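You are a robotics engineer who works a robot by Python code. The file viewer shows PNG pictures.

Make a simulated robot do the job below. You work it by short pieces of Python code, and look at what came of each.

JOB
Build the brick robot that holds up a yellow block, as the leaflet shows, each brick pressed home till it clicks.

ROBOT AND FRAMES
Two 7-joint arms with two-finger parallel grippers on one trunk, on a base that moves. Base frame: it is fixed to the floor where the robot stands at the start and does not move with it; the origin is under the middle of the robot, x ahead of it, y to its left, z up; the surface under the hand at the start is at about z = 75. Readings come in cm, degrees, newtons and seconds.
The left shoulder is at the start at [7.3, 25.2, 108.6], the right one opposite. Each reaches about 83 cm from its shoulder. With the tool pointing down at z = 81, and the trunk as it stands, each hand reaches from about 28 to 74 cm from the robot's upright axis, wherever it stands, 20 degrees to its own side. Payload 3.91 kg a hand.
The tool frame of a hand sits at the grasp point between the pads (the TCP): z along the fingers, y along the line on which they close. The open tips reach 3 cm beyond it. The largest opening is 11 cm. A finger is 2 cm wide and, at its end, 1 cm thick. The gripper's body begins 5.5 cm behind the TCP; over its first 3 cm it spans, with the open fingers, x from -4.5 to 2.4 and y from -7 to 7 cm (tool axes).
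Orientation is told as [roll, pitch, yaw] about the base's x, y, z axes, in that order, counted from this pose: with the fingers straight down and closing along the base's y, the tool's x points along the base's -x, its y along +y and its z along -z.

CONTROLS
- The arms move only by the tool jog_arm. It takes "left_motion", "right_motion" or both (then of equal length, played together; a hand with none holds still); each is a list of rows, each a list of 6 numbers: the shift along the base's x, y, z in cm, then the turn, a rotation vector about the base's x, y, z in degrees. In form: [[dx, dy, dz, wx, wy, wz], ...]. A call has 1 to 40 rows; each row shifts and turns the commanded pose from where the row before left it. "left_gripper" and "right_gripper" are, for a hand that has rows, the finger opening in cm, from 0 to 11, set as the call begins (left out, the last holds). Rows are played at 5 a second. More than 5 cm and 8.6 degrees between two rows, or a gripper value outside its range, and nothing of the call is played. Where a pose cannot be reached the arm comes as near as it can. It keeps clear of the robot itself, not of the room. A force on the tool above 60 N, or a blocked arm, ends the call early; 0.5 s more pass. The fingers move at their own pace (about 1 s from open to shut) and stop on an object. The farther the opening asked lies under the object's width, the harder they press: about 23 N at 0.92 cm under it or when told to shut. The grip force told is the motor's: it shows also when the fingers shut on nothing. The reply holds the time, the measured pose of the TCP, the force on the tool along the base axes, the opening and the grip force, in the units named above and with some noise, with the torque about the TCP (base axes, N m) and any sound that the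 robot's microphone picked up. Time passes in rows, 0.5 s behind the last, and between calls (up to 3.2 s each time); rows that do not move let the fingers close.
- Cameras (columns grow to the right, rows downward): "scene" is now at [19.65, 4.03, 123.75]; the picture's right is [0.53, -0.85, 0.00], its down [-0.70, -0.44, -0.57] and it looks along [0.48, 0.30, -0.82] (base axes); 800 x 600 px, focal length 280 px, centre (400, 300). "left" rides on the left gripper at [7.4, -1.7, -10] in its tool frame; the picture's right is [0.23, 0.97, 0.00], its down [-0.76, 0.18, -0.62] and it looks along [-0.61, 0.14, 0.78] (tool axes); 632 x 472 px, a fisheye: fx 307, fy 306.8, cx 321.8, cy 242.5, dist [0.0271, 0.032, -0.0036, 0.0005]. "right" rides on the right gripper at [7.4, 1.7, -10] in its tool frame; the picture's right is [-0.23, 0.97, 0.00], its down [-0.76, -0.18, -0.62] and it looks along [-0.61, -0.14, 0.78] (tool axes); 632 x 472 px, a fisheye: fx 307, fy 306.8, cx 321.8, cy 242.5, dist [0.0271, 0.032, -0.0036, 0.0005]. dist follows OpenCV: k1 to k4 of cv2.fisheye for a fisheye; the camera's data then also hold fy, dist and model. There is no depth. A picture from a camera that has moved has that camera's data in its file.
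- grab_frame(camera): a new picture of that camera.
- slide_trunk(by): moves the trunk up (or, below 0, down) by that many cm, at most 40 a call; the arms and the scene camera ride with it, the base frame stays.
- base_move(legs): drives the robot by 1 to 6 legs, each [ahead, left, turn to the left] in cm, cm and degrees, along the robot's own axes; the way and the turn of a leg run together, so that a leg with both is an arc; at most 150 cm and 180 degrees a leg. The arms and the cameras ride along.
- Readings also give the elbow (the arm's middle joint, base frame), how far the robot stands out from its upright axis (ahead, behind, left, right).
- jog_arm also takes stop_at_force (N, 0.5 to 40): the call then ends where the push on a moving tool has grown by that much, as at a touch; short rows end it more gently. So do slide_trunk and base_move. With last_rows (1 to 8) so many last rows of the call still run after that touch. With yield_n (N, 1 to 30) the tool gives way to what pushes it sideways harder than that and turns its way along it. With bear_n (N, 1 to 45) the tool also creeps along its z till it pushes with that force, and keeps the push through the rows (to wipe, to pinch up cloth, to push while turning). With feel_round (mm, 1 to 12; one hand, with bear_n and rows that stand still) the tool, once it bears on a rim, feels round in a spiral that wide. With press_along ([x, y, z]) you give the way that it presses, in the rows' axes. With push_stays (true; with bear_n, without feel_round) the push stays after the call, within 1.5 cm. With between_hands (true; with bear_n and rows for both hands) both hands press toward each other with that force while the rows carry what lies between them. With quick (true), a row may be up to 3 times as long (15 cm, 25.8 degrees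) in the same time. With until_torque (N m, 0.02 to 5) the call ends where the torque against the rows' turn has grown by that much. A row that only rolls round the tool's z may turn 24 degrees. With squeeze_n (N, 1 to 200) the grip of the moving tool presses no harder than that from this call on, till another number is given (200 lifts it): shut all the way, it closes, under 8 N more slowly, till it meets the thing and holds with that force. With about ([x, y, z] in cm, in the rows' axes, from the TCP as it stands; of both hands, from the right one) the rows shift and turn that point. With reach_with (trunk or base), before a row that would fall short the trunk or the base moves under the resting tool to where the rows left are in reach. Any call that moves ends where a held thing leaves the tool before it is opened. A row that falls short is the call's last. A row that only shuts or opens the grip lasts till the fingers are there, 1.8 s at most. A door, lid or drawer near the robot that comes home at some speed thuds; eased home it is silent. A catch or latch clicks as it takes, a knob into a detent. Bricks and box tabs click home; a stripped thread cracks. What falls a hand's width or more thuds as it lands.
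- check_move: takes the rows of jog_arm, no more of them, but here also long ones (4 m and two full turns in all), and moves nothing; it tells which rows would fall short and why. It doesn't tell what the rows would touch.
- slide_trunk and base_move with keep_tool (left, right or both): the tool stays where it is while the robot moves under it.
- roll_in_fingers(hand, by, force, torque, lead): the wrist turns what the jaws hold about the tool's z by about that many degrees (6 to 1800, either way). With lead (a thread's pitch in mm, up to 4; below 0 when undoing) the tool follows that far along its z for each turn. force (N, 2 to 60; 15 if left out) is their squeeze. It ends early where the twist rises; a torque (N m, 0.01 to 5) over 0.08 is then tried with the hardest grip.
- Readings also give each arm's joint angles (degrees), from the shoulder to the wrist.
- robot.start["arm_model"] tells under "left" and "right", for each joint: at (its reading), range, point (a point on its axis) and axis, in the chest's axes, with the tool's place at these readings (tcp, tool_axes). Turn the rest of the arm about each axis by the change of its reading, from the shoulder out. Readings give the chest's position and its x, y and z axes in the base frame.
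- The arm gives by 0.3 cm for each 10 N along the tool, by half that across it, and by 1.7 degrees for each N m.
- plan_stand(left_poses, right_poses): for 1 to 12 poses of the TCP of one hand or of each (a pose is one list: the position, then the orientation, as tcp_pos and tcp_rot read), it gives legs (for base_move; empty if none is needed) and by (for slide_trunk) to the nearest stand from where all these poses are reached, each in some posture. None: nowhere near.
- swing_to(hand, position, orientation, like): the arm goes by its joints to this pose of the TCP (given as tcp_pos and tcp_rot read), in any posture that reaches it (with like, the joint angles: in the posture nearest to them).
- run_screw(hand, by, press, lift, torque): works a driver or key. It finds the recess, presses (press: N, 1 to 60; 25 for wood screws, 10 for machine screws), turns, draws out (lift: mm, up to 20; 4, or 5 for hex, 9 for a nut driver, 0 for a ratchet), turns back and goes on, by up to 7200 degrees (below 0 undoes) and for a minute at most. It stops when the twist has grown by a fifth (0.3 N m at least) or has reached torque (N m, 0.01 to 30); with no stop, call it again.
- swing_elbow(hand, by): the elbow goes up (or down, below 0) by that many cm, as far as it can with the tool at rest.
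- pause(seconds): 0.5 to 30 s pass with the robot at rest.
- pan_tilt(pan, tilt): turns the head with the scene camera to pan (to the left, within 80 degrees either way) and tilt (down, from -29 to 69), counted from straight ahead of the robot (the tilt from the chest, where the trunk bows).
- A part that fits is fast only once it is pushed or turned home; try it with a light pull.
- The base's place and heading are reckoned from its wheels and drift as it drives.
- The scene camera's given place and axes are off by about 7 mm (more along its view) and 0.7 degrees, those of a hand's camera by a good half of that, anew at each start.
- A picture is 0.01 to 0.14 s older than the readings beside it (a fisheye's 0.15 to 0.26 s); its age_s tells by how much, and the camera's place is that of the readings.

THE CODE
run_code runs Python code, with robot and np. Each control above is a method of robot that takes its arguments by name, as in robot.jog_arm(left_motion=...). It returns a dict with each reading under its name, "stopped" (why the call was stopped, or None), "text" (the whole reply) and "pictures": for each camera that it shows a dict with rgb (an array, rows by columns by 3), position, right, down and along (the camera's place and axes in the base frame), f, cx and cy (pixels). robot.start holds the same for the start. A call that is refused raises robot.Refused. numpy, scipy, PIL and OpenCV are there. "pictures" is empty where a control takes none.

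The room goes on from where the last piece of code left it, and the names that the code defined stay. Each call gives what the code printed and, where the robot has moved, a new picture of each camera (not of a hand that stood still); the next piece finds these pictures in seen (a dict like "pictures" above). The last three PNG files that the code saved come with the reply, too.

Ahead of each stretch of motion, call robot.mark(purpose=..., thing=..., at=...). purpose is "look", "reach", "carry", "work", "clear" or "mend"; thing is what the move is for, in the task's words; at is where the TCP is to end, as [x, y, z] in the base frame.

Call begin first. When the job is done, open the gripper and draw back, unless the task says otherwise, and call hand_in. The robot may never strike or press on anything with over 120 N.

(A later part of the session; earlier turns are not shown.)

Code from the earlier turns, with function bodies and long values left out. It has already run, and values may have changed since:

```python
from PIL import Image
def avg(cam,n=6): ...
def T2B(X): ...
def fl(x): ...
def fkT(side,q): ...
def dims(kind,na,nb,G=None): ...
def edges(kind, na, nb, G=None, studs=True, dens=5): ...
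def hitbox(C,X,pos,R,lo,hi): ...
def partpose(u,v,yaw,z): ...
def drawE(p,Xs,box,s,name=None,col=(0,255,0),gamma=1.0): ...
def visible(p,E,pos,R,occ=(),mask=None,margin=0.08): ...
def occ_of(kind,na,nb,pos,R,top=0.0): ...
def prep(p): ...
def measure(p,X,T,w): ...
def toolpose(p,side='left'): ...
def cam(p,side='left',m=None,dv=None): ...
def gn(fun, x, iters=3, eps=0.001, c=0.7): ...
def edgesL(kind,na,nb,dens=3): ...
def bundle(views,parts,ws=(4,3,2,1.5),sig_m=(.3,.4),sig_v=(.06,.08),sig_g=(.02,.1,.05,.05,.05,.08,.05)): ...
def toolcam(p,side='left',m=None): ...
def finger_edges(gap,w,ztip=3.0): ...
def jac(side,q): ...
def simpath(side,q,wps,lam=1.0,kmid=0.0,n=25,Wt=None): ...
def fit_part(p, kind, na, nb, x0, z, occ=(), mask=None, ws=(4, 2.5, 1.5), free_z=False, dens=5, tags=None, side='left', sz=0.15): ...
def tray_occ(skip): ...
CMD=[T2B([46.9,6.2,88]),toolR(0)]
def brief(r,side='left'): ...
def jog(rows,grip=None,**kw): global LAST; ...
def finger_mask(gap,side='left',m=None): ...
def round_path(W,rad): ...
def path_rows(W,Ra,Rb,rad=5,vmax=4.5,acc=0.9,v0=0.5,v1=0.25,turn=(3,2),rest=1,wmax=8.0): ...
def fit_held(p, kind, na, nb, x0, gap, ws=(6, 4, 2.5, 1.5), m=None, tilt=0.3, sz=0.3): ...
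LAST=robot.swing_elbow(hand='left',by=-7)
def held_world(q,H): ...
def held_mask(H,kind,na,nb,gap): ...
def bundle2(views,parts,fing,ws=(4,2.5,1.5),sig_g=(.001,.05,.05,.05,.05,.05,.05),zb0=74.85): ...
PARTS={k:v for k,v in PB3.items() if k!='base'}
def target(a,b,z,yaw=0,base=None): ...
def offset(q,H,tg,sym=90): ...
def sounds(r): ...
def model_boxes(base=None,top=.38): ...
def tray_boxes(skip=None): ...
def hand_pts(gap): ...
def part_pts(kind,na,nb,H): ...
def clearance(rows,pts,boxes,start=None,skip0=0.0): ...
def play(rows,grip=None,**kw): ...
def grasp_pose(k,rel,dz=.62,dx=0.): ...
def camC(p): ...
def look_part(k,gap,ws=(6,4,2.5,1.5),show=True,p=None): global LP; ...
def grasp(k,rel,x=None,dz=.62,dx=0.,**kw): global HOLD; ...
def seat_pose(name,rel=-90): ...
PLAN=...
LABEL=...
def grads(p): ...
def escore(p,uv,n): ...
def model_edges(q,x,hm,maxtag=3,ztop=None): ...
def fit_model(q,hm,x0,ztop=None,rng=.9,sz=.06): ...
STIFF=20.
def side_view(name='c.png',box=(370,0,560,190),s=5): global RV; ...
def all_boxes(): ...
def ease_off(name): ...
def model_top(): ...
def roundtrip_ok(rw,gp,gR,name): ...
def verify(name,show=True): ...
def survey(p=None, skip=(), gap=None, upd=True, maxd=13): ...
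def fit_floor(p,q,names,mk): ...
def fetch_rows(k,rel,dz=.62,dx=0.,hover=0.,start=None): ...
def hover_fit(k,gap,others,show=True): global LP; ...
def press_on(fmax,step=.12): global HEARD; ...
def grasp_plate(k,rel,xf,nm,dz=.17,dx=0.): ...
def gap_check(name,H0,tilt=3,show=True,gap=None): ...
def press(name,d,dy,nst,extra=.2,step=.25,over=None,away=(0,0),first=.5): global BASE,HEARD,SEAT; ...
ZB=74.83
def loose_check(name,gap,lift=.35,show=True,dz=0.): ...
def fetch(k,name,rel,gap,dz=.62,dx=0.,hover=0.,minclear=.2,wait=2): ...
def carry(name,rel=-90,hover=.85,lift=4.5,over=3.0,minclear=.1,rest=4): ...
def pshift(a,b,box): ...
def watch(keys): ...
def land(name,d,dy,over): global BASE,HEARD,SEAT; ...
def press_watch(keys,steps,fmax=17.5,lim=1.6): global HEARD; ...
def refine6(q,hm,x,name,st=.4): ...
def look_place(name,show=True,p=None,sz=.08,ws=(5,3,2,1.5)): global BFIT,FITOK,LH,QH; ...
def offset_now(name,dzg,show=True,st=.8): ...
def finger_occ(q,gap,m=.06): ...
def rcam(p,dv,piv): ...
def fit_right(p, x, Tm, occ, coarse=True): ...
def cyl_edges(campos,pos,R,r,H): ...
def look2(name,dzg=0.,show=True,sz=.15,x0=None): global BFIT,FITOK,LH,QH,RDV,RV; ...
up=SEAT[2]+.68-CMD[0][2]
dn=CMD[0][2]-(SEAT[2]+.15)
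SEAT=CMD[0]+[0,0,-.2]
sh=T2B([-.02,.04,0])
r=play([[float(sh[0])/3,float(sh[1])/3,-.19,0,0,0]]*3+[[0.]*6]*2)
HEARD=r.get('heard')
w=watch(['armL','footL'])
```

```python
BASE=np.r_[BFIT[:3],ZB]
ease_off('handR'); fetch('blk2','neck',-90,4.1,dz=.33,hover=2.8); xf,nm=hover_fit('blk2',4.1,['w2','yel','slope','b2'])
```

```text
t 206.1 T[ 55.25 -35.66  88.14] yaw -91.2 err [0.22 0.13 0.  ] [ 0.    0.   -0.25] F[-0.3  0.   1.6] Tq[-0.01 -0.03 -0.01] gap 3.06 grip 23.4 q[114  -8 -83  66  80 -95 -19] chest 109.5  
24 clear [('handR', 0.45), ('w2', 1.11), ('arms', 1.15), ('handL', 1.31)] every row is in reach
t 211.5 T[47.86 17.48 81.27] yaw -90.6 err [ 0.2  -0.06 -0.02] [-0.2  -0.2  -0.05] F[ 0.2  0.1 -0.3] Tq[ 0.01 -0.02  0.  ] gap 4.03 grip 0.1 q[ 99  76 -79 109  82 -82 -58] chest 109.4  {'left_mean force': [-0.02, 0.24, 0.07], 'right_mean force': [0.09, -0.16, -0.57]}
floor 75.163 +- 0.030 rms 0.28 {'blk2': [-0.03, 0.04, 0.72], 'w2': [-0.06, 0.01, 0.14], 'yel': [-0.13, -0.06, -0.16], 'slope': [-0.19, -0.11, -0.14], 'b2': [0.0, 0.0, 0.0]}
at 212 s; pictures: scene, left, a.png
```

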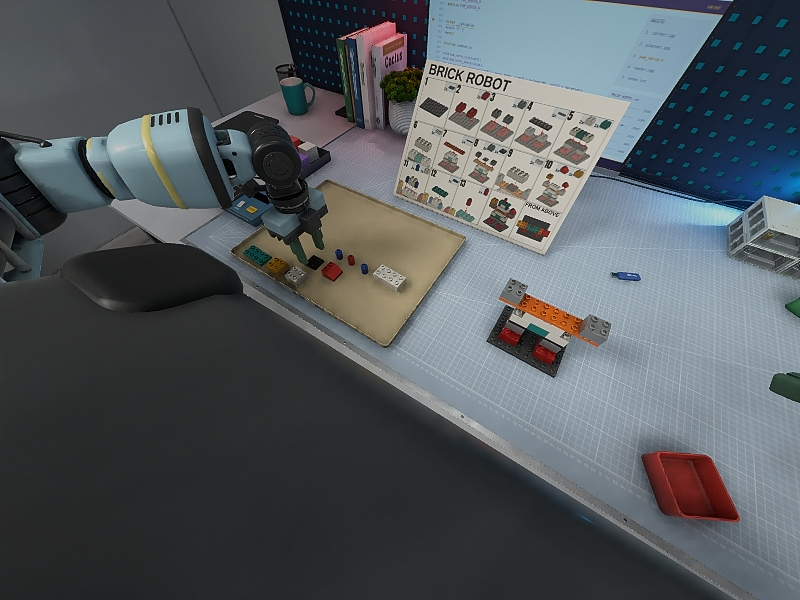

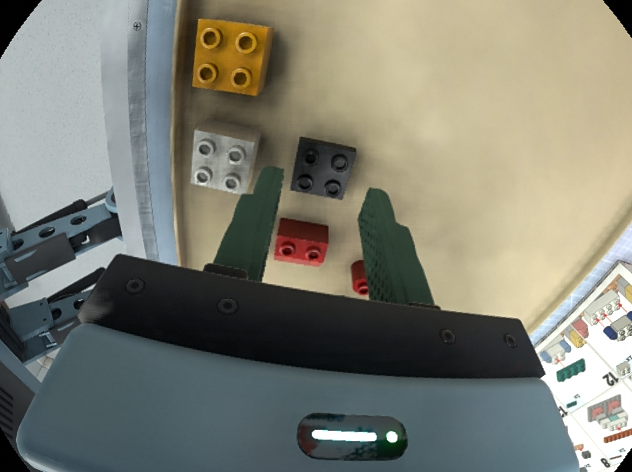

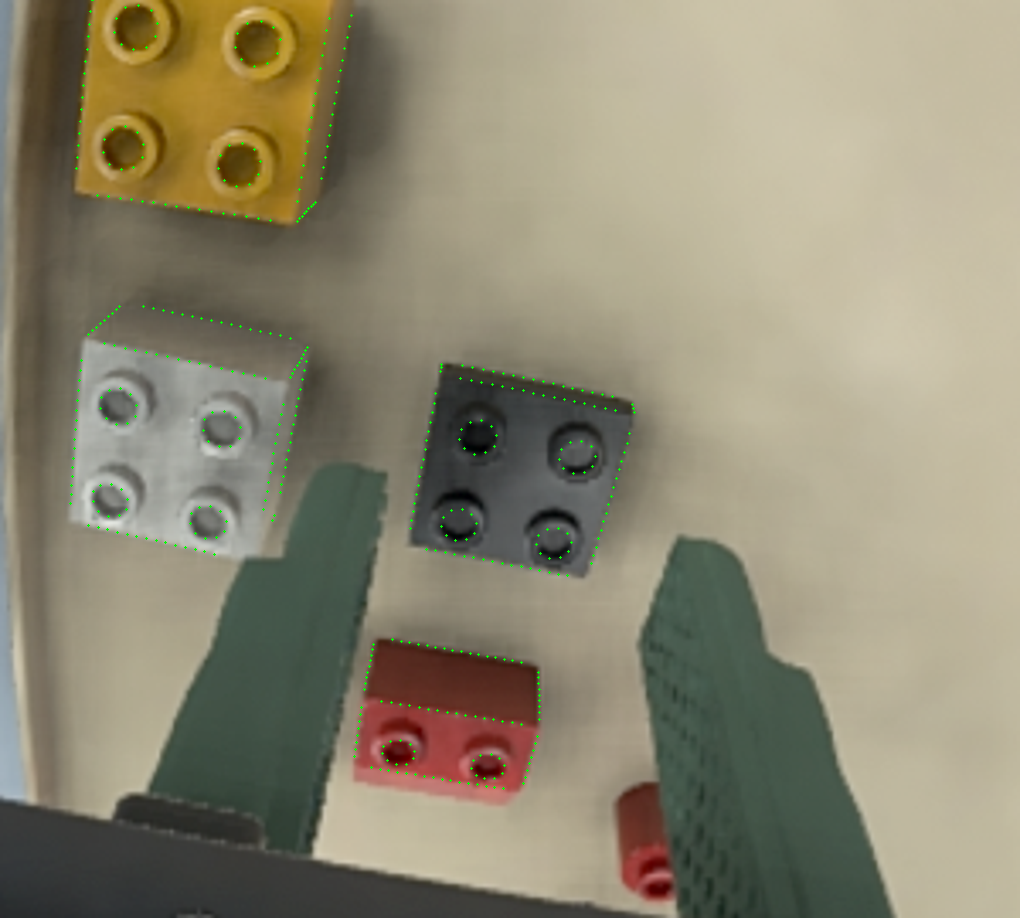

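```python
grasp_plate('blk2',-90,xf,nm,dz=.3); carry('neck'); d,dy=look2('neck')
```

```text
clear [('blk2', 0.44), ('w2', 0.46), ('b2', 1.87), ('yel', 2.89)]
t 213.2 T[47.81 17.65 78.51] yaw -90.0 err [0.18 0.08 0.05] [-0.1  -0.   -0.17] F[-0.1 -0.1  0.2] Tq[0.04 0.   0.  ] gap 4.03 grip 0.2 q[ 96  75 -80 108  80 -78 -58] chest 109.4  {'left_mean force': [0.43, -0.13, 0.33], 'right_mean force': [0.12, 0.12, -0.1]}
t 213.8 T[47.81 17.65 78.54] yaw -90.0 err [0.18 0.08 0.08] [-0.1   0.1  -0.17] F[ 0.  -0.2  1.6] Tq[-0.03 -0.02  0.  ] gap 3.08 grip 23.1 q[ 96  75 -80 108  80 -78 -58] chest 109.4  {'left_mean force': [0.0, 0.32, 0.49], 'right_mean force': [0.01, 0.37, -0.11]}
22 clear [('arms', 0.5), ('w2', 1.1), ('chest', 1.14), ('handL', 1.54)]
t 218.3 T[ 55.35 -29.09  88.46] yaw -91.4 err [ 0.12  0.09 -0.12] [-0.   -0.1   0.28] F[0.2 0.8 0.2] Tq[0.02 0.01 0.02] gap 3.08 grip 23.1 q[113   4 -82  79  81 -96 -18] chest 109.6  {'left_mean force': [-0.18, 0.02, -0.04], 'right_mean force': [-0.2, 0.12, 0.13]}
held [0.03 0.03 3.31 0.01 0.09 0.26] rms 0.38
model [ 55.25 -29.33  -1.5   74.84] tilt [0.19 0.04 0.06] rms 0.43 con 3.2 | right rms 0.31 | held2 [0.05 0.02 3.27 0.01 0.07 0.25] n 151 65 rms 0.19
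   one camera [-0.018 -0.175 -0.81 ]   two cameras [-0.012 -0.2   -0.855] turn 0.16
at 218 s; pictures: scene, left, a.png
```

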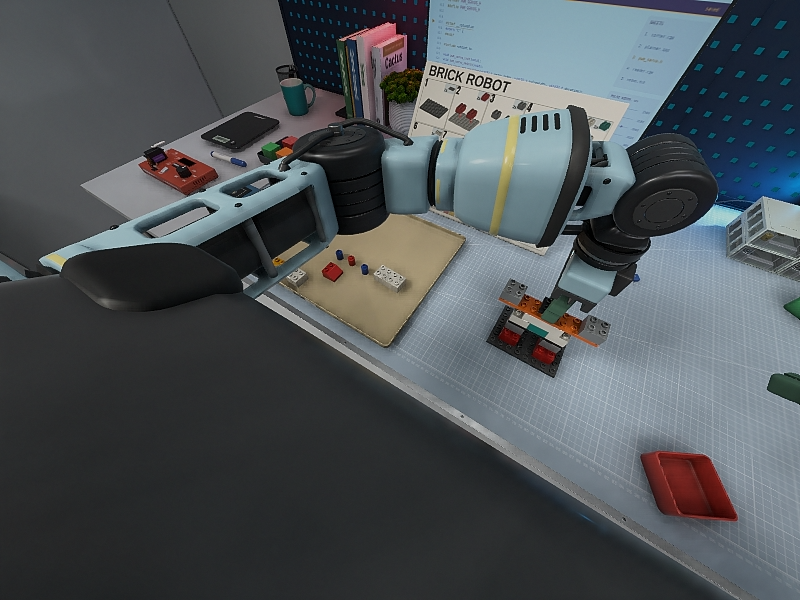

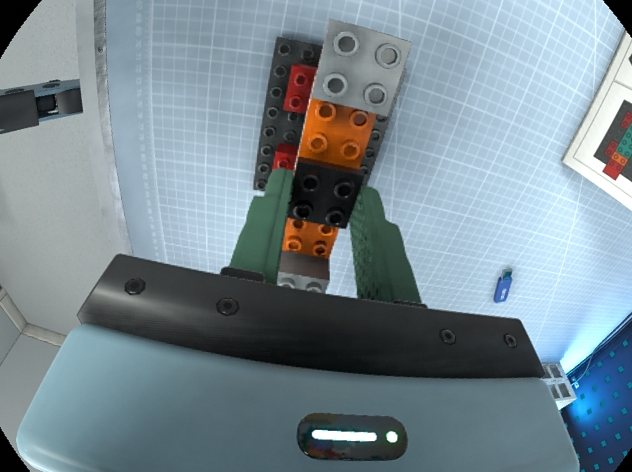

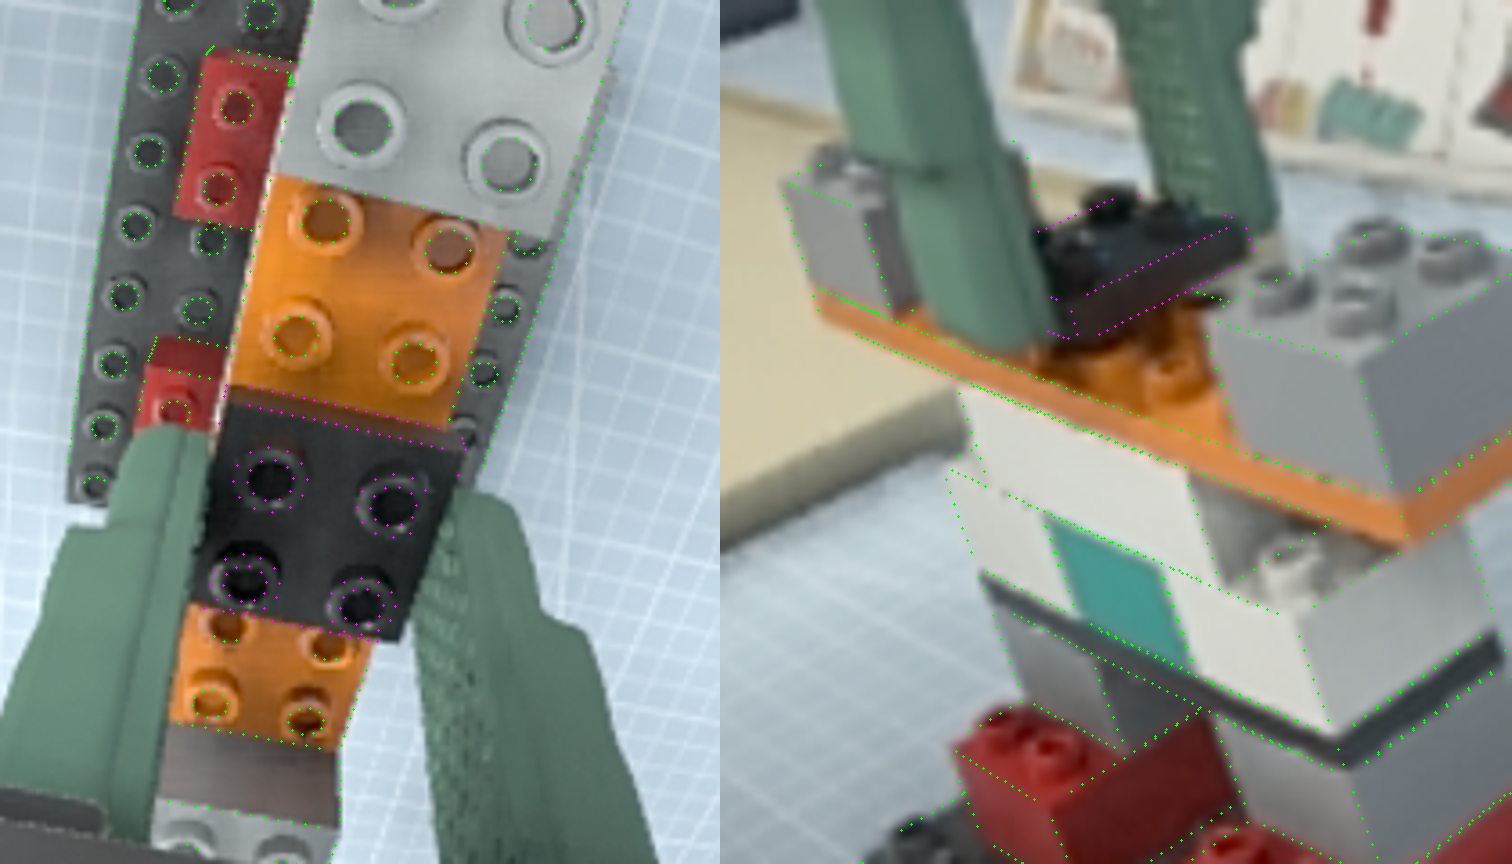

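```python
def touch(name,d,dy,at=.2):
    land(name,d,dy,-at); fz=LAST['left_mean force'][2]; d2,dy2=look2(name,max(fz,0)/STIFF); return d2,dy2,fz
def finish(name,d2,over,lean=(0,0),lim=.06):
    global HEARD,SEAT
    assert np.hypot(*d2[:2])<lim and d2[2]>-.5,'not centred'
    tot=CMD[0][2]-(SEAT[2]-over); n=int(np.ceil(tot/.22)); sh=T2B([lean[0],lean[1],0])/n
    r=play([[float(sh[0]),float(sh[1]),-tot/n,0,0,0]]*n+[[0.]*6]*2); HEARD=HEARD or r.get('heard'); return r
d2,dy2,fz=touch('neck',d*[1,1,1]+T2B([0,.01,0]),dy)
finish('neck',d2,.68); d3,_=look2('neck',SEAT[2]-CMD[0][2]); print(HEARD)
```

```text
t 219.6 T[ 55.42 -29.28  87.97] yaw -91.4 err [0.21 0.1  0.04] [ 0.1  -0.1   0.12] F[-0.3  0.9  2.9] Tq[0.04 0.02 0.  ] gap 3.08 grip 23.1 q[113   4 -82  78  81 -96 -18] chest 109.6  {'left_mean force': [0.47, 0.28, 2.36], 'right_mean force': [0.1, 0.25, 0.18]}
held [0.03 0.03 3.3  0.01 0.03 0.32] rms 0.41
model [ 55.25 -29.32  -1.6   74.83] tilt [ 0.19 -0.    0.05] rms 0.44 con 3.2 | right rms 0.31 | held2 [ 0.02  0.03  3.32 -0.01  0.07  0.22] n 151 56 rms 0.43
   one camera [-0.007  0.017 -0.299]   two cameras [-0.012  0.028 -0.28 ] turn -0.03
t 221.1 T[ 55.44 -29.29  87.78] yaw -91.4 err [0.22 0.08 0.73] [ 0.09 -0.2   0.12] F[ 0.2  0.7 14.9] Tq[0.1  0.05 0.01] gap 3.08 grip 23.0 q[112   4 -82  78  80 -95 -18] chest 109.5  {'left_mean force': [-0.52, 0.8, 13.72], 'right_mean force': [0.55, -0.1, -0.13], 'heard': 'click'}
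held [0.03 0.03 3.31 0.01 0.04 0.3 ] rms 0.40
model [ 55.25 -29.33  -1.7   74.85] tilt [0.06 0.11 0.04] rms 0.42 con 3.2 | right rms 0.32 | held2 [0.04 0.03 3.29 0.01 0.03 0.26] n 151 36 rms 0.18
   one camera [0.    0.021 0.032]   two cameras [-0.001  0.009  0.009] turn -0.06
click
at 221 s; pictures: scene, left, a.png
```

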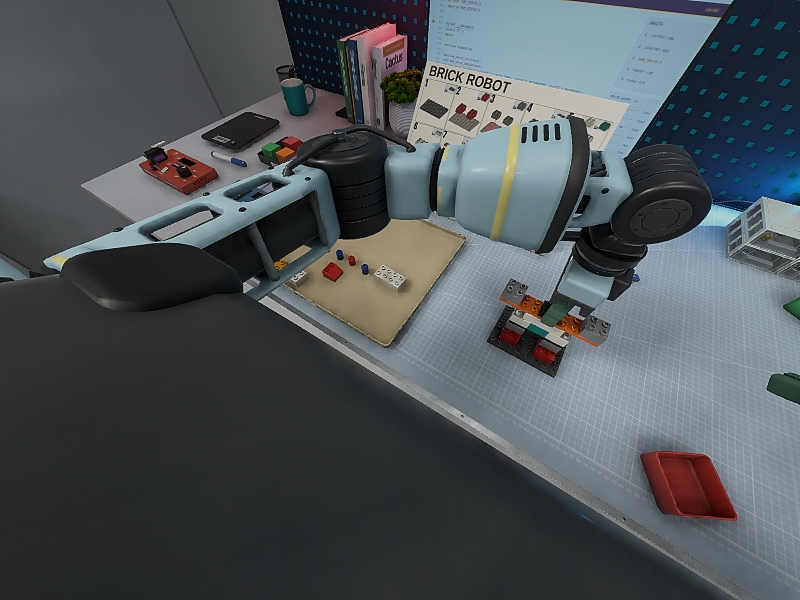

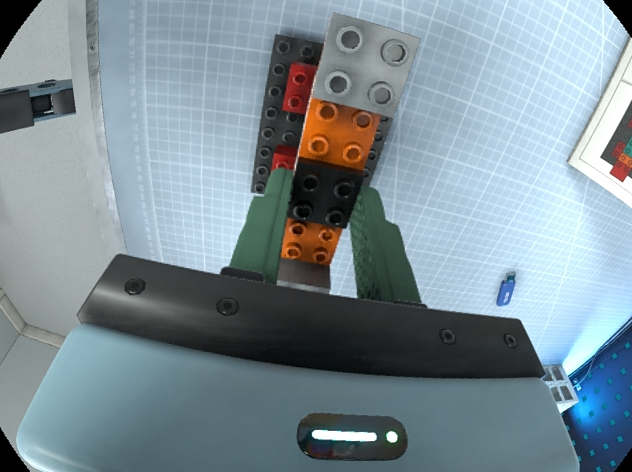

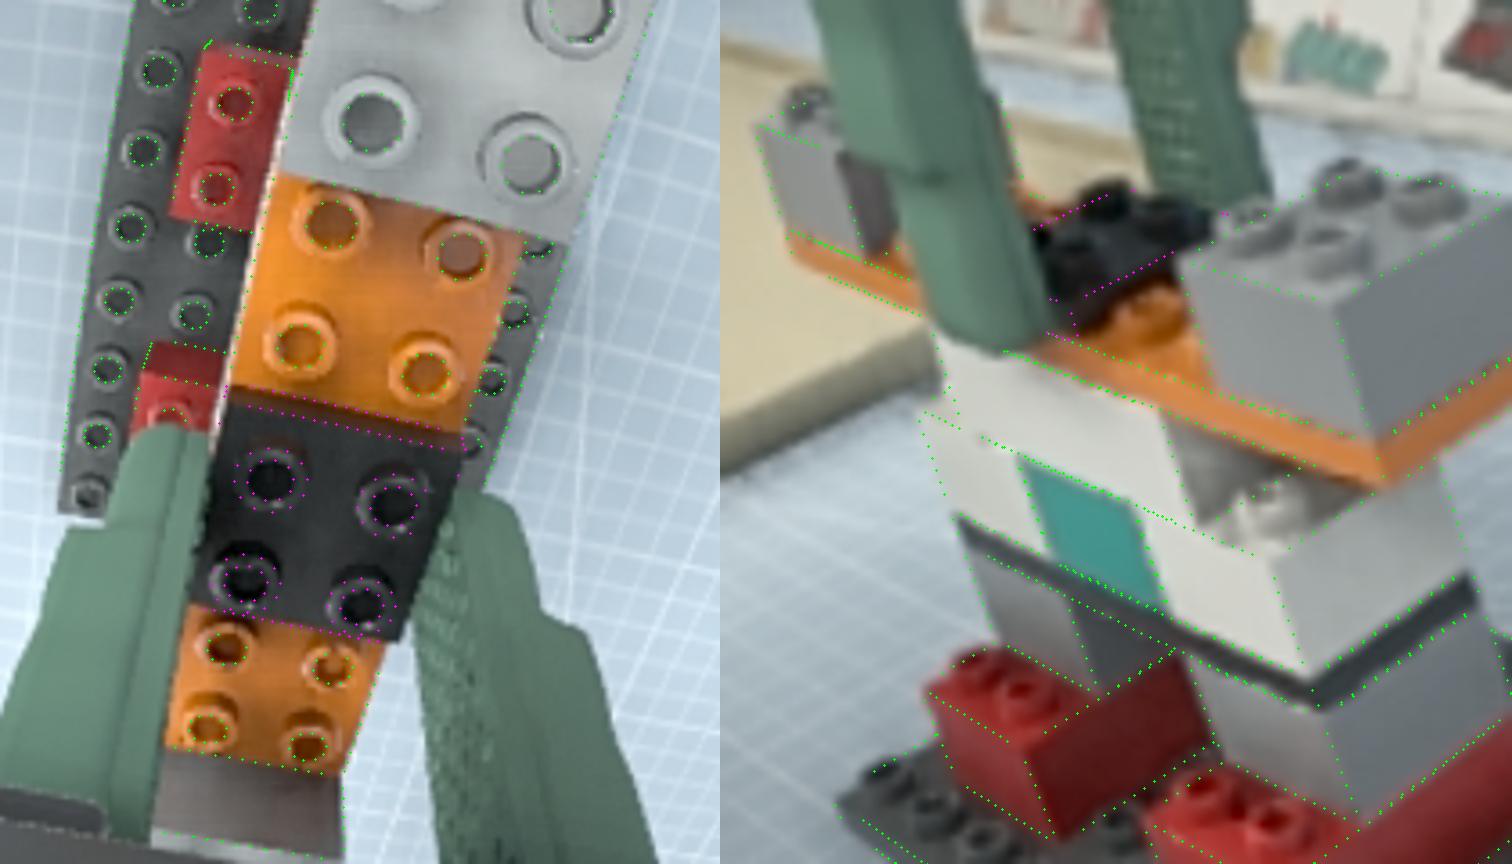

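```python
ease_off('neck'); fetch('w4a','head',-90,4.2,dz=.65); x,rms=look_part('w4a',4.2,show=False)
assert np.hypot(*(x[:2]-PARTS['w4a'][3:5]))<.35
grasp('w4a',-90,dz=.65); survey(); carry('head'); d,dy=look2('head')
```

```text
t 221.8 T[ 55.58 -29.3   87.73] yaw -91.4 err [ 0.36  0.07 -0.03] [ 0.1  -0.1   0.12] F[0.3 0.3 0.4] Tq[ 0.05 -0.03 -0.01] gap 3.08 grip 23.1 q[112   4 -82  78  80 -95 -18] chest 109.6  
17 clear [('neck', 0.49), ('w4a', 0.52), ('arms', 0.8), ('handL', 1.07)] every row is in reach
t 225.8 T[52.89  0.5  78.7 ] yaw -94.0 err [ 0.28 -0.03 -0.11] [-0.1   0.01 -0.09] F[ 0.2  0.1 -0.4] Tq[ 0.03 -0.01 -0.03] gap 4.17 grip 0.1 q[101  50 -83 105  76 -85 -40] chest 109.6  
w4a seen [52.45  0.62 -4.37] map [52.61  0.53 -3.91] rms 0.59 free z [52.46  0.55 -4.18 75.  ]
t 226.4 T[52.82  0.48 78.72] yaw -94.0 err [ 0.21 -0.06 -0.09] [-0.2   0.01 -0.09] F[-0.3  0.3 -0.1] Tq[-0.    0.02  0.02] gap 3.11 grip 23.2 q[101  50 -83 105  76 -85 -40] chest 109.6  {'left_mean force': [-0.13, 0.08, 0.15], 'right_mean force': [-0.1, 0.32, -0.38]}
survey b1 [-0.02  0.17  0.  ] 0.30
19 clear [('neck', 0.5), ('handL', 0.88), ('arms', 1.14), ('handR', 1.65)]
t 230.3 T[ 55.48 -29.27  89.45] yaw -91.4 err [ 0.23  0.06 -0.12] [-0.2   0.01  0.1 ] F[-0.3  0.7 -0.1] Tq[-0.01  0.    0.01] gap 3.11 grip 22.9 q[114   4 -81  79  82 -97 -18] chest 109.9  {'left_mean force': [-0.08, 0.03, -0.26], 'right_mean force': [0.26, 0.15, 0.46]}
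held [ 0.04  0.01  3.53  0.02 -0.    0.28] rms 0.35
model [ 55.33 -29.33  -1.63  74.91] tilt [0.08 0.07 0.03] rms 0.41 con 2.9 | right rms 0.32 | held2 [ 0.02  0.02  3.58 -0.    0.02  0.27] n 271 126 rms 0.43
   one camera [ 0.07  -0.022 -0.89 ]   two cameras [ 0.064  0.005 -0.836] turn 0.01
at 230 s; pictures: scene, left, a.png
```

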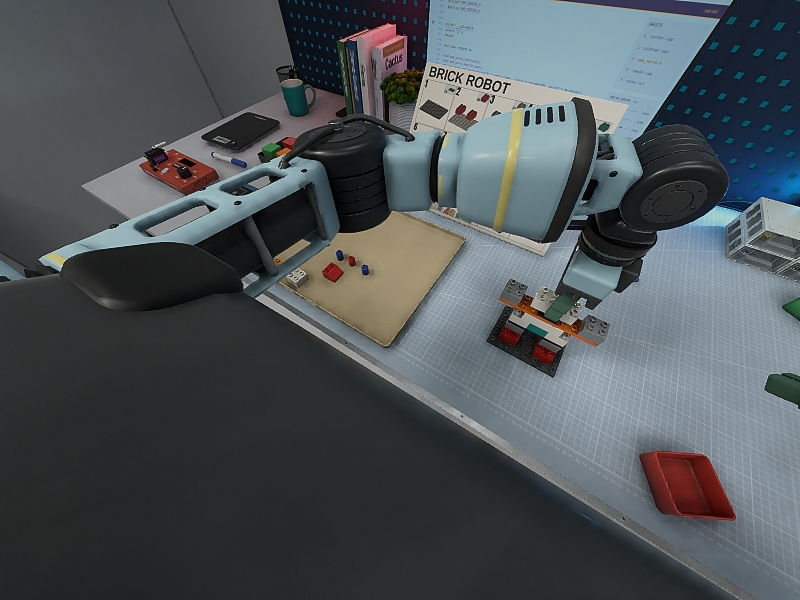

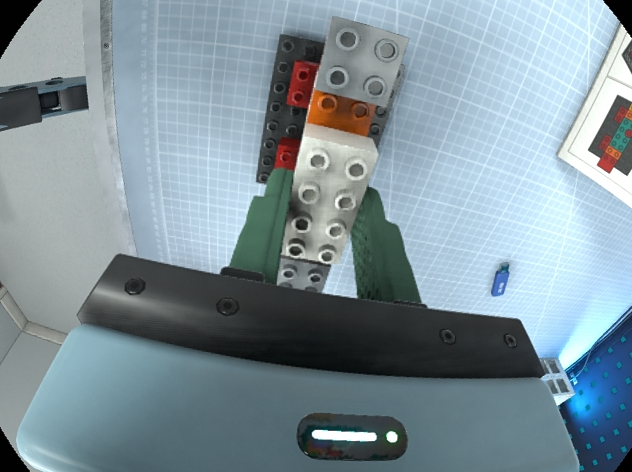

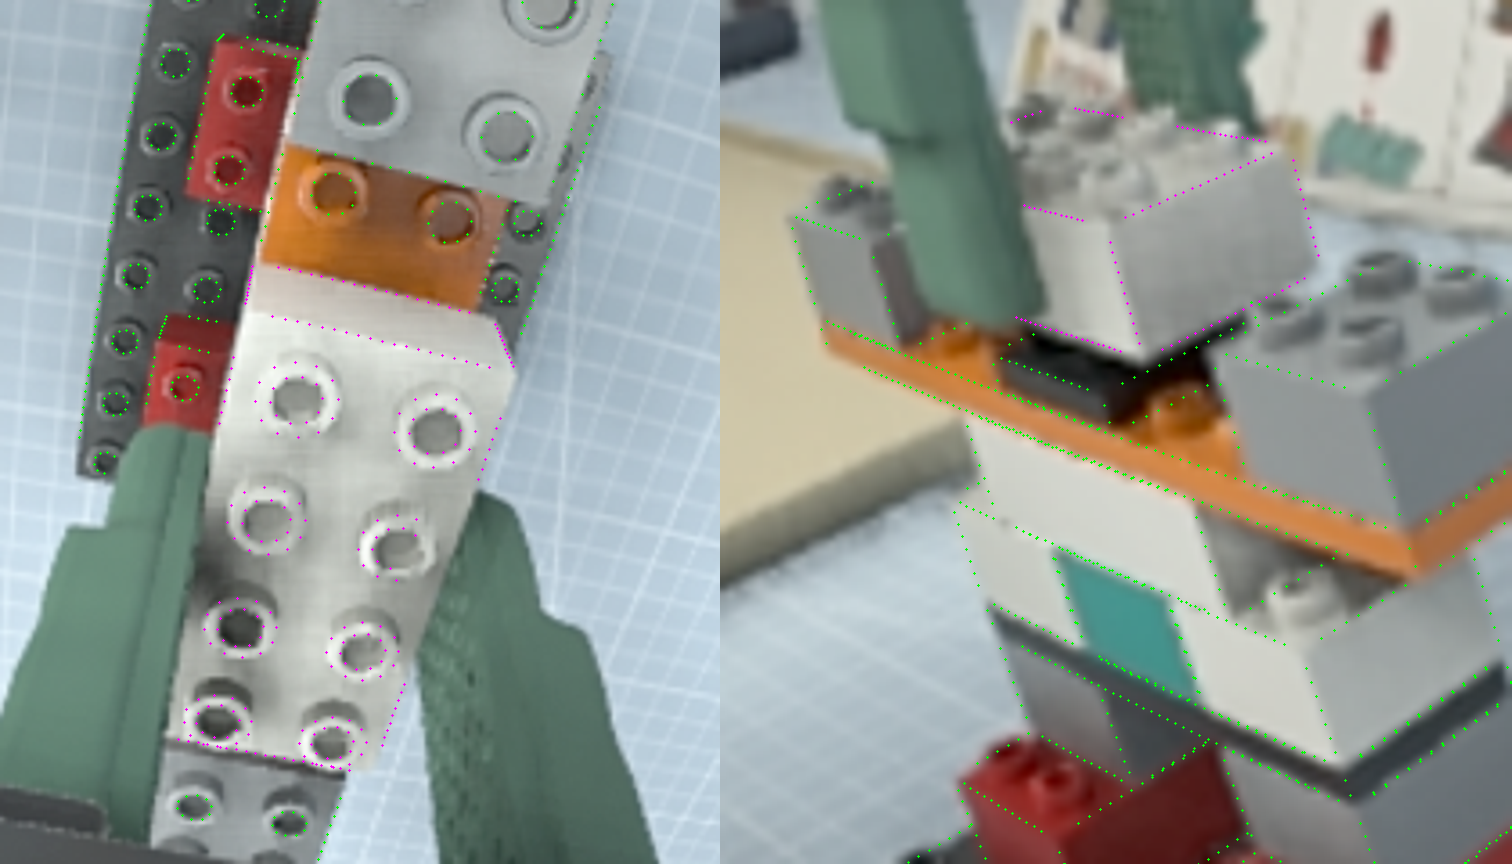

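```python
d2,dy2,fz=touch('head',d,dy); finish('head',d2,.68); look2('head',SEAT[2]-CMD[0][2]); print(HEARD)
```

```text
t 231.4 T[ 55.33 -29.15  88.82] yaw -91.4 err [ 0.02  0.18 -0.11] [-0.2  -0.09  0.09] F[0.8 0.4 0.6] Tq[ 0.   -0.02  0.  ] gap 3.11 grip 23.2 q[113   4 -81  78  81 -96 -18] chest 109.9  {'left_mean force': [0.28, 0.02, 0.76], 'right_mean force': [-0.04, -0.08, -0.47]}
held [0.05 0.01 3.52 0.06 0.03 0.16] rms 0.46
model [ 55.32 -29.32  -1.77  74.79] tilt [0.19 0.19 0.09] rms 0.43 con 3.0 | right rms 0.30 | held2 [0.01 0.02 3.61 0.02 0.07 0.29] n 272 119 rms 0.39
   one camera [ 0.016 -0.029 -0.418]   two cameras [ 0.008  0.01  -0.335] turn -0.15
t 232.9 T[ 55.56 -29.34  88.67] yaw -91.4 err [ 0.25 -0.01  0.62] [-0.2   0.01  0.09] F[-2.   0.3 12.9] Tq[ 0.09  0.07 -0.01] gap 3.11 grip 23.2 q[113   4 -82  78  81 -96 -18] chest 109.8  {'left_mean force': [-1.99, -0.55, 12.1], 'right_mean force': [-0.18, 0.02, 0.01], 'heard': 'click'}
held [0.04 0.01 3.53 0.05 0.06 0.14] rms 0.47
model [ 55.33 -29.32  -1.77  74.89] tilt [0.15 0.07 0.06] rms 0.43 con 3.0 | right rms 0.31 | held2 [ 0.02  0.02  3.58 -0.02  0.18  0.16] n 272 118 rms 0.44
   one camera [ 0.011 -0.025 -0.064]   two cameras [ 0.006 -0.005 -0.014] turn -0.22
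click
at 233 s; pictures: scene, left, a.png
```

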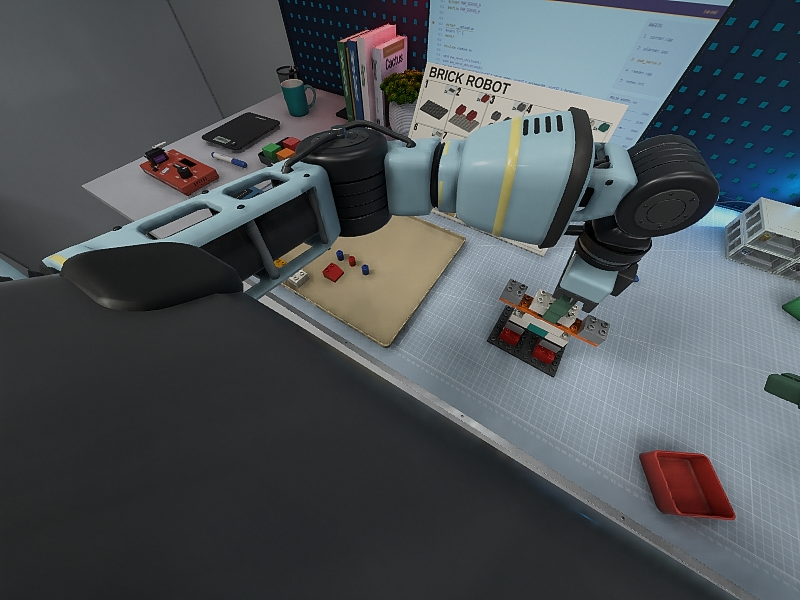

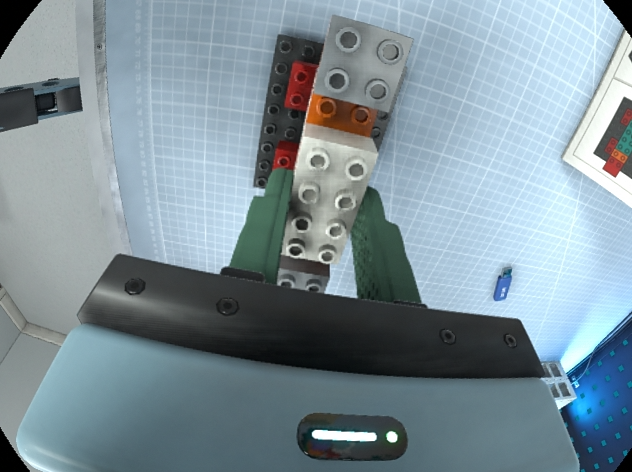

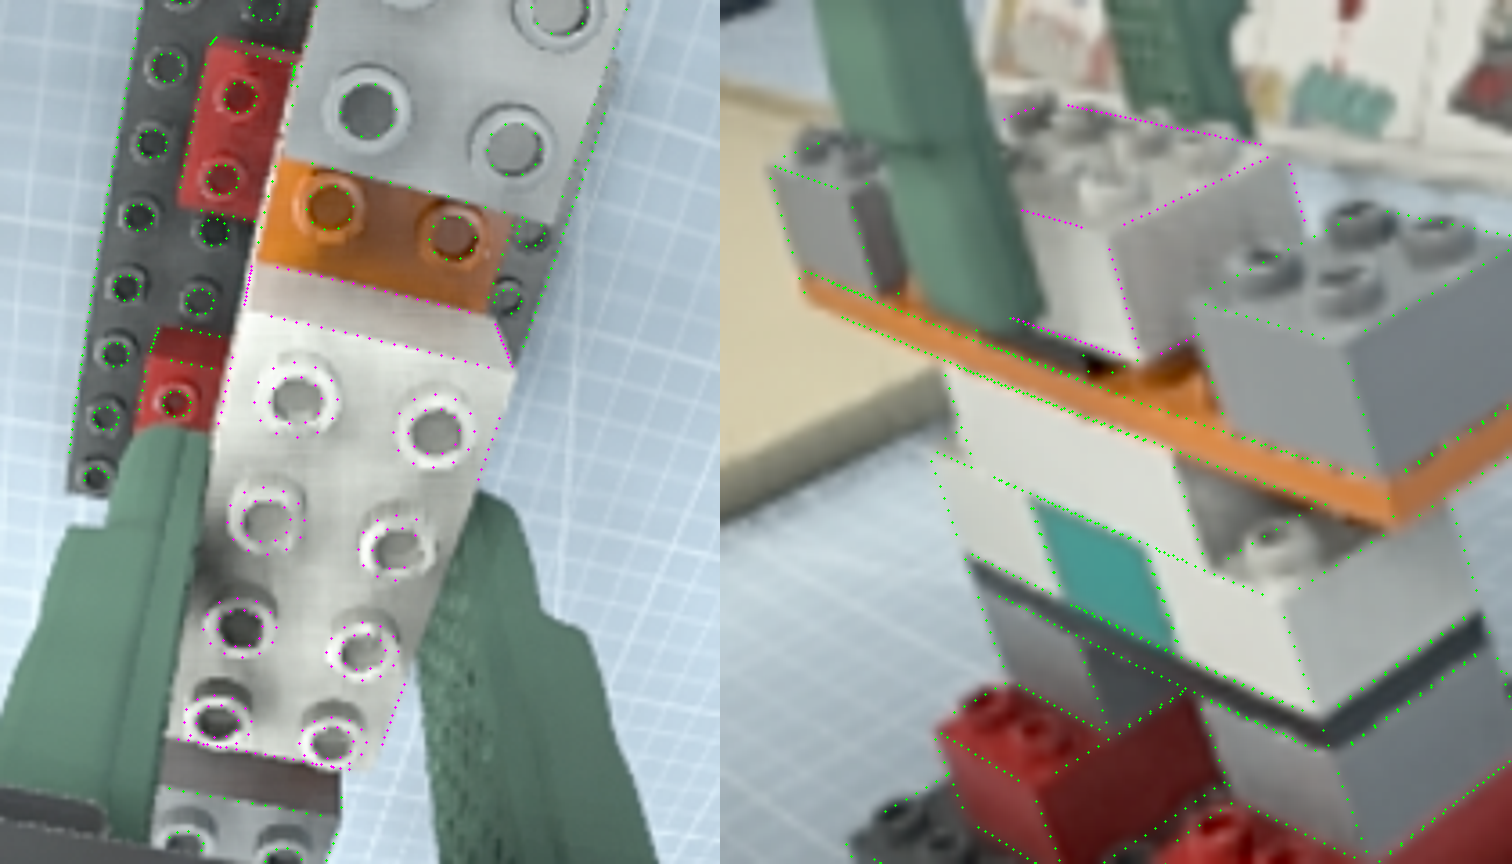

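```python
import inspect
rw,gp,gR=fetch_rows('yel',0,.68,0.,0.)
print(len(rw), clearance(rw,hand_pts(4.05),{**all_boxes(),'head':occ_of(*PLAN['head'][:3],*target(*PLAN['head'][3:]),top=.38)},skip0=.5), roundtrip_ok(rw,gp,gR,'yellow'))
ease_off('head'); fetch('yel','yellow',0,4.05,dz=.68); x,rms=look_part('yel',4.05)
```

```text
20 [('head', 0.41), ('yel', 0.45), ('neck', 0.55), ('w2', 0.75)] every row is in reach
t 233.7 T[ 55.59 -29.39  88.7 ] yaw -91.4 err [ 0.28 -0.06 -0.06] [-0.2   0.01  0.09] F[-0.1  0.3 -0.5] Tq[-0.04  0.01  0.01] gap 3.11 grip 23.0 q[113   4 -82  78  81 -96 -18] chest 109.8  
22 clear [('head', 0.42), ('yel', 0.45), ('w2', 0.75), ('tealp', 0.95)] every row is in reach
t 238.7 T[42.27 23.08 78.77] yaw -1.0 err [ 0.13  0.08 -0.07] [-0.2   0.   -0.15] F[ 0.5  0.6 -0.3] Tq[-0.   -0.01 -0.03] gap 4.08 grip 0.2 q[ 89  87 -76 112  82 -74  24] chest 109.8  
yel seen [42.09 23.08 -0.21] map [42.14 23.   -0.85] rms 0.53 free z [42.18 23.09  0.09 75.01]
at 239 s; pictures: scene, left, a.png
```

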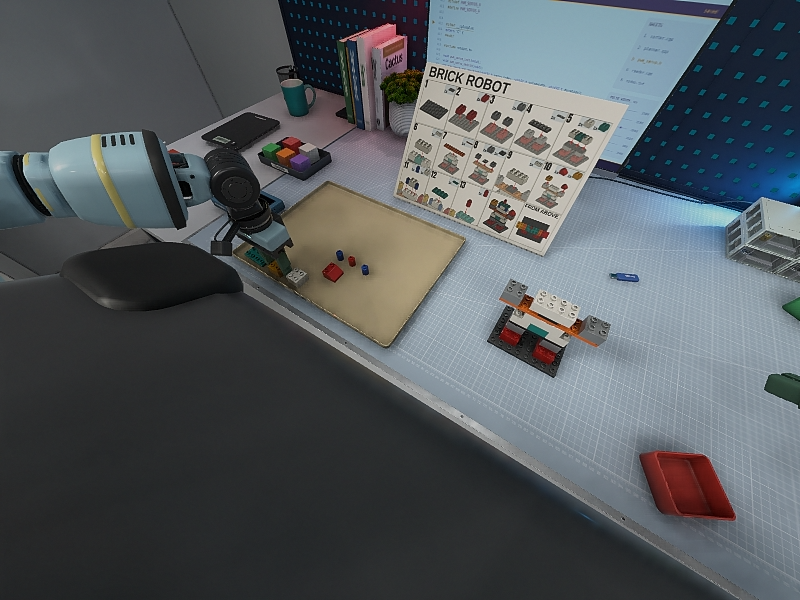

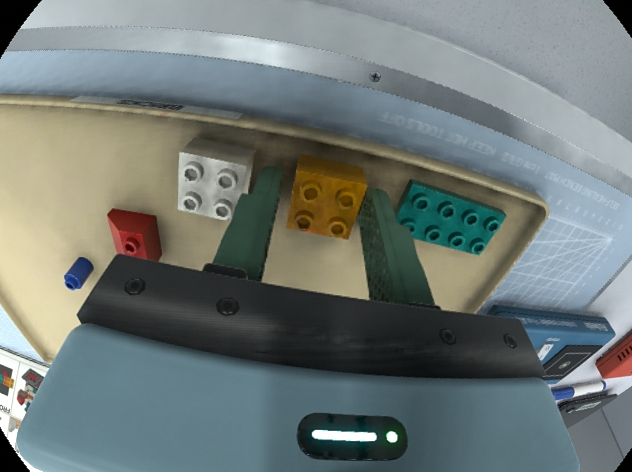

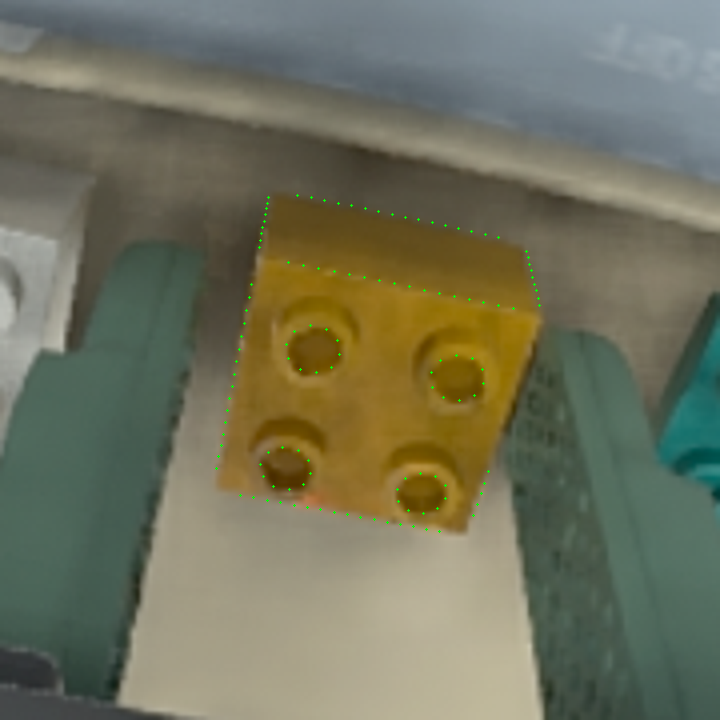

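```python
S=avg('scene',12)
im=S['rgb'] if isinstance(S,dict) else S
im=np.asarray(im).astype(np.float32)
import cv2
src=np.float32([[428,62],[630,101],[543,257],[393,196]]); W,H=1600,1100
M=cv2.getPerspectiveTransform(src,np.float32([[0,0],[W,0],[W,H],[0,H]]))
o=cv2.warpPerspective(im,M,(W,H),flags=cv2.INTER_CUBIC)
Image.fromarray(np.clip(o,0,255).astype(np.uint8)).save('a.png')
import glob,os
print(sorted(glob.glob('*.png')))
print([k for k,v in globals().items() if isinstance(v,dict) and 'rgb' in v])
```

```text
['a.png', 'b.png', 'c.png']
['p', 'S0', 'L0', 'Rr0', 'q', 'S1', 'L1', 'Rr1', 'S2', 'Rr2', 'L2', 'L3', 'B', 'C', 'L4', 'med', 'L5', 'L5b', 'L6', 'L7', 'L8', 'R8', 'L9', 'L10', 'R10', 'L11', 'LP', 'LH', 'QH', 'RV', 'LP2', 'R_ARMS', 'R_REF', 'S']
at 239 s; pictures: a.png
```

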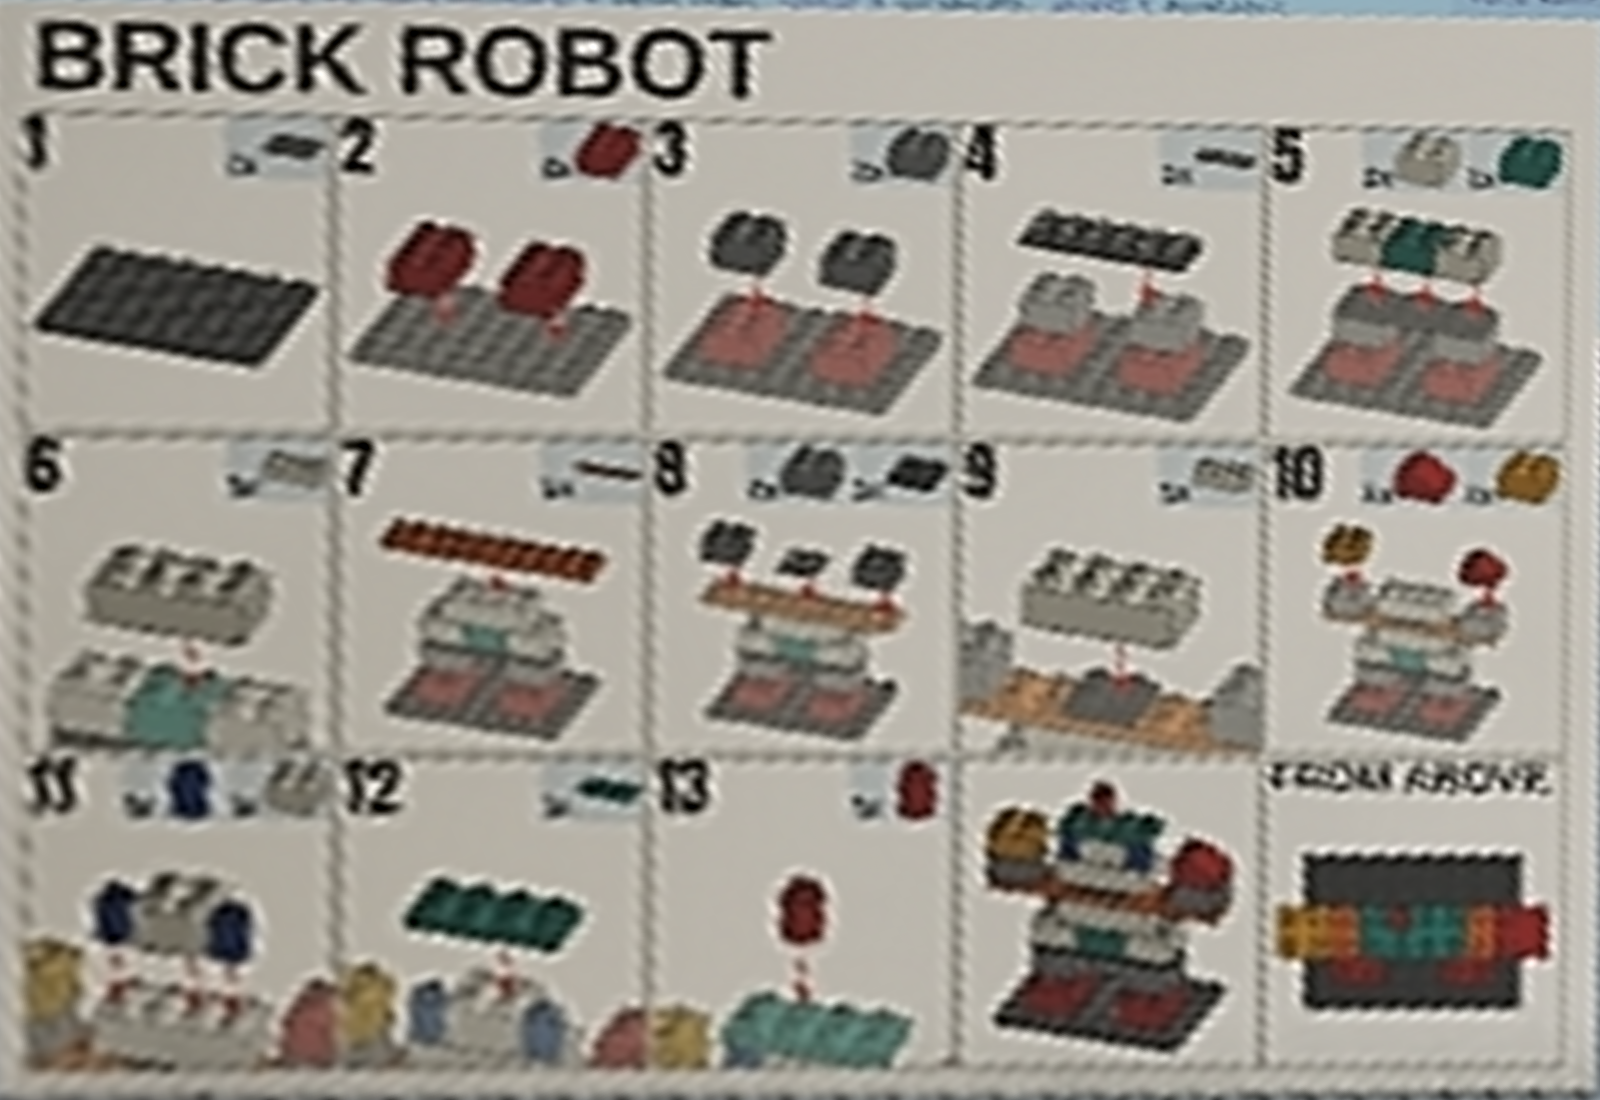

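```python
grasp('yel',0,dz=.68); carry('yellow'); d,dy=look2('yellow')
```

```text
t 239.3 T[42.26 23.08 78.78] yaw -0.9 err [ 0.12  0.08 -0.06] [-0.2  -0.1  -0.05] F[-0.5 -0.1  0.2] Tq[-0.04 -0.01 -0.02] gap 3.07 grip 23.2 q[ 89  87 -76 112  82 -74  24] chest 109.8  {'left_mean force': [-0.04, -0.12, 0.19], 'right_mean force': [0.28, 0.14, -0.01]}
24 clear [('handL', 0.5), ('rimN', 1.04), ('w2', 1.23), ('tealp', 1.44)]
t 244.2 T[ 55.69 -23.1   90.9 ] yaw -91.6 err [ 0.18 -0.17  0.02] [-0.4  -0.09  0.03] F[-0.7 -0.9  0.1] Tq[ 0.    0.   -0.04] gap 3.07 grip 22.6 q[114  14 -78  87  82 -99 -20] chest 109.7  {'left_mean force': [0.2, -0.08, -0.06], 'right_mean force': [0.12, -0.21, 0.37]}
held [-0.06  0.03  3.65 -0.06  0.18  0.43] rms 0.31
model [ 55.25 -29.27  -1.81  74.94] tilt [0.13 0.12 0.02] rms 0.35 con 2.5 | right rms 0.33 | held2 [-0.02  0.01  3.58 -0.02  0.09  0.61] n 155 96 rms 0.40
   one camera [-0.065  0.125 -0.768]   two cameras [-0.05   0.087 -0.839] turn 0.32
at 244 s; pictures: scene, left, a.png
```

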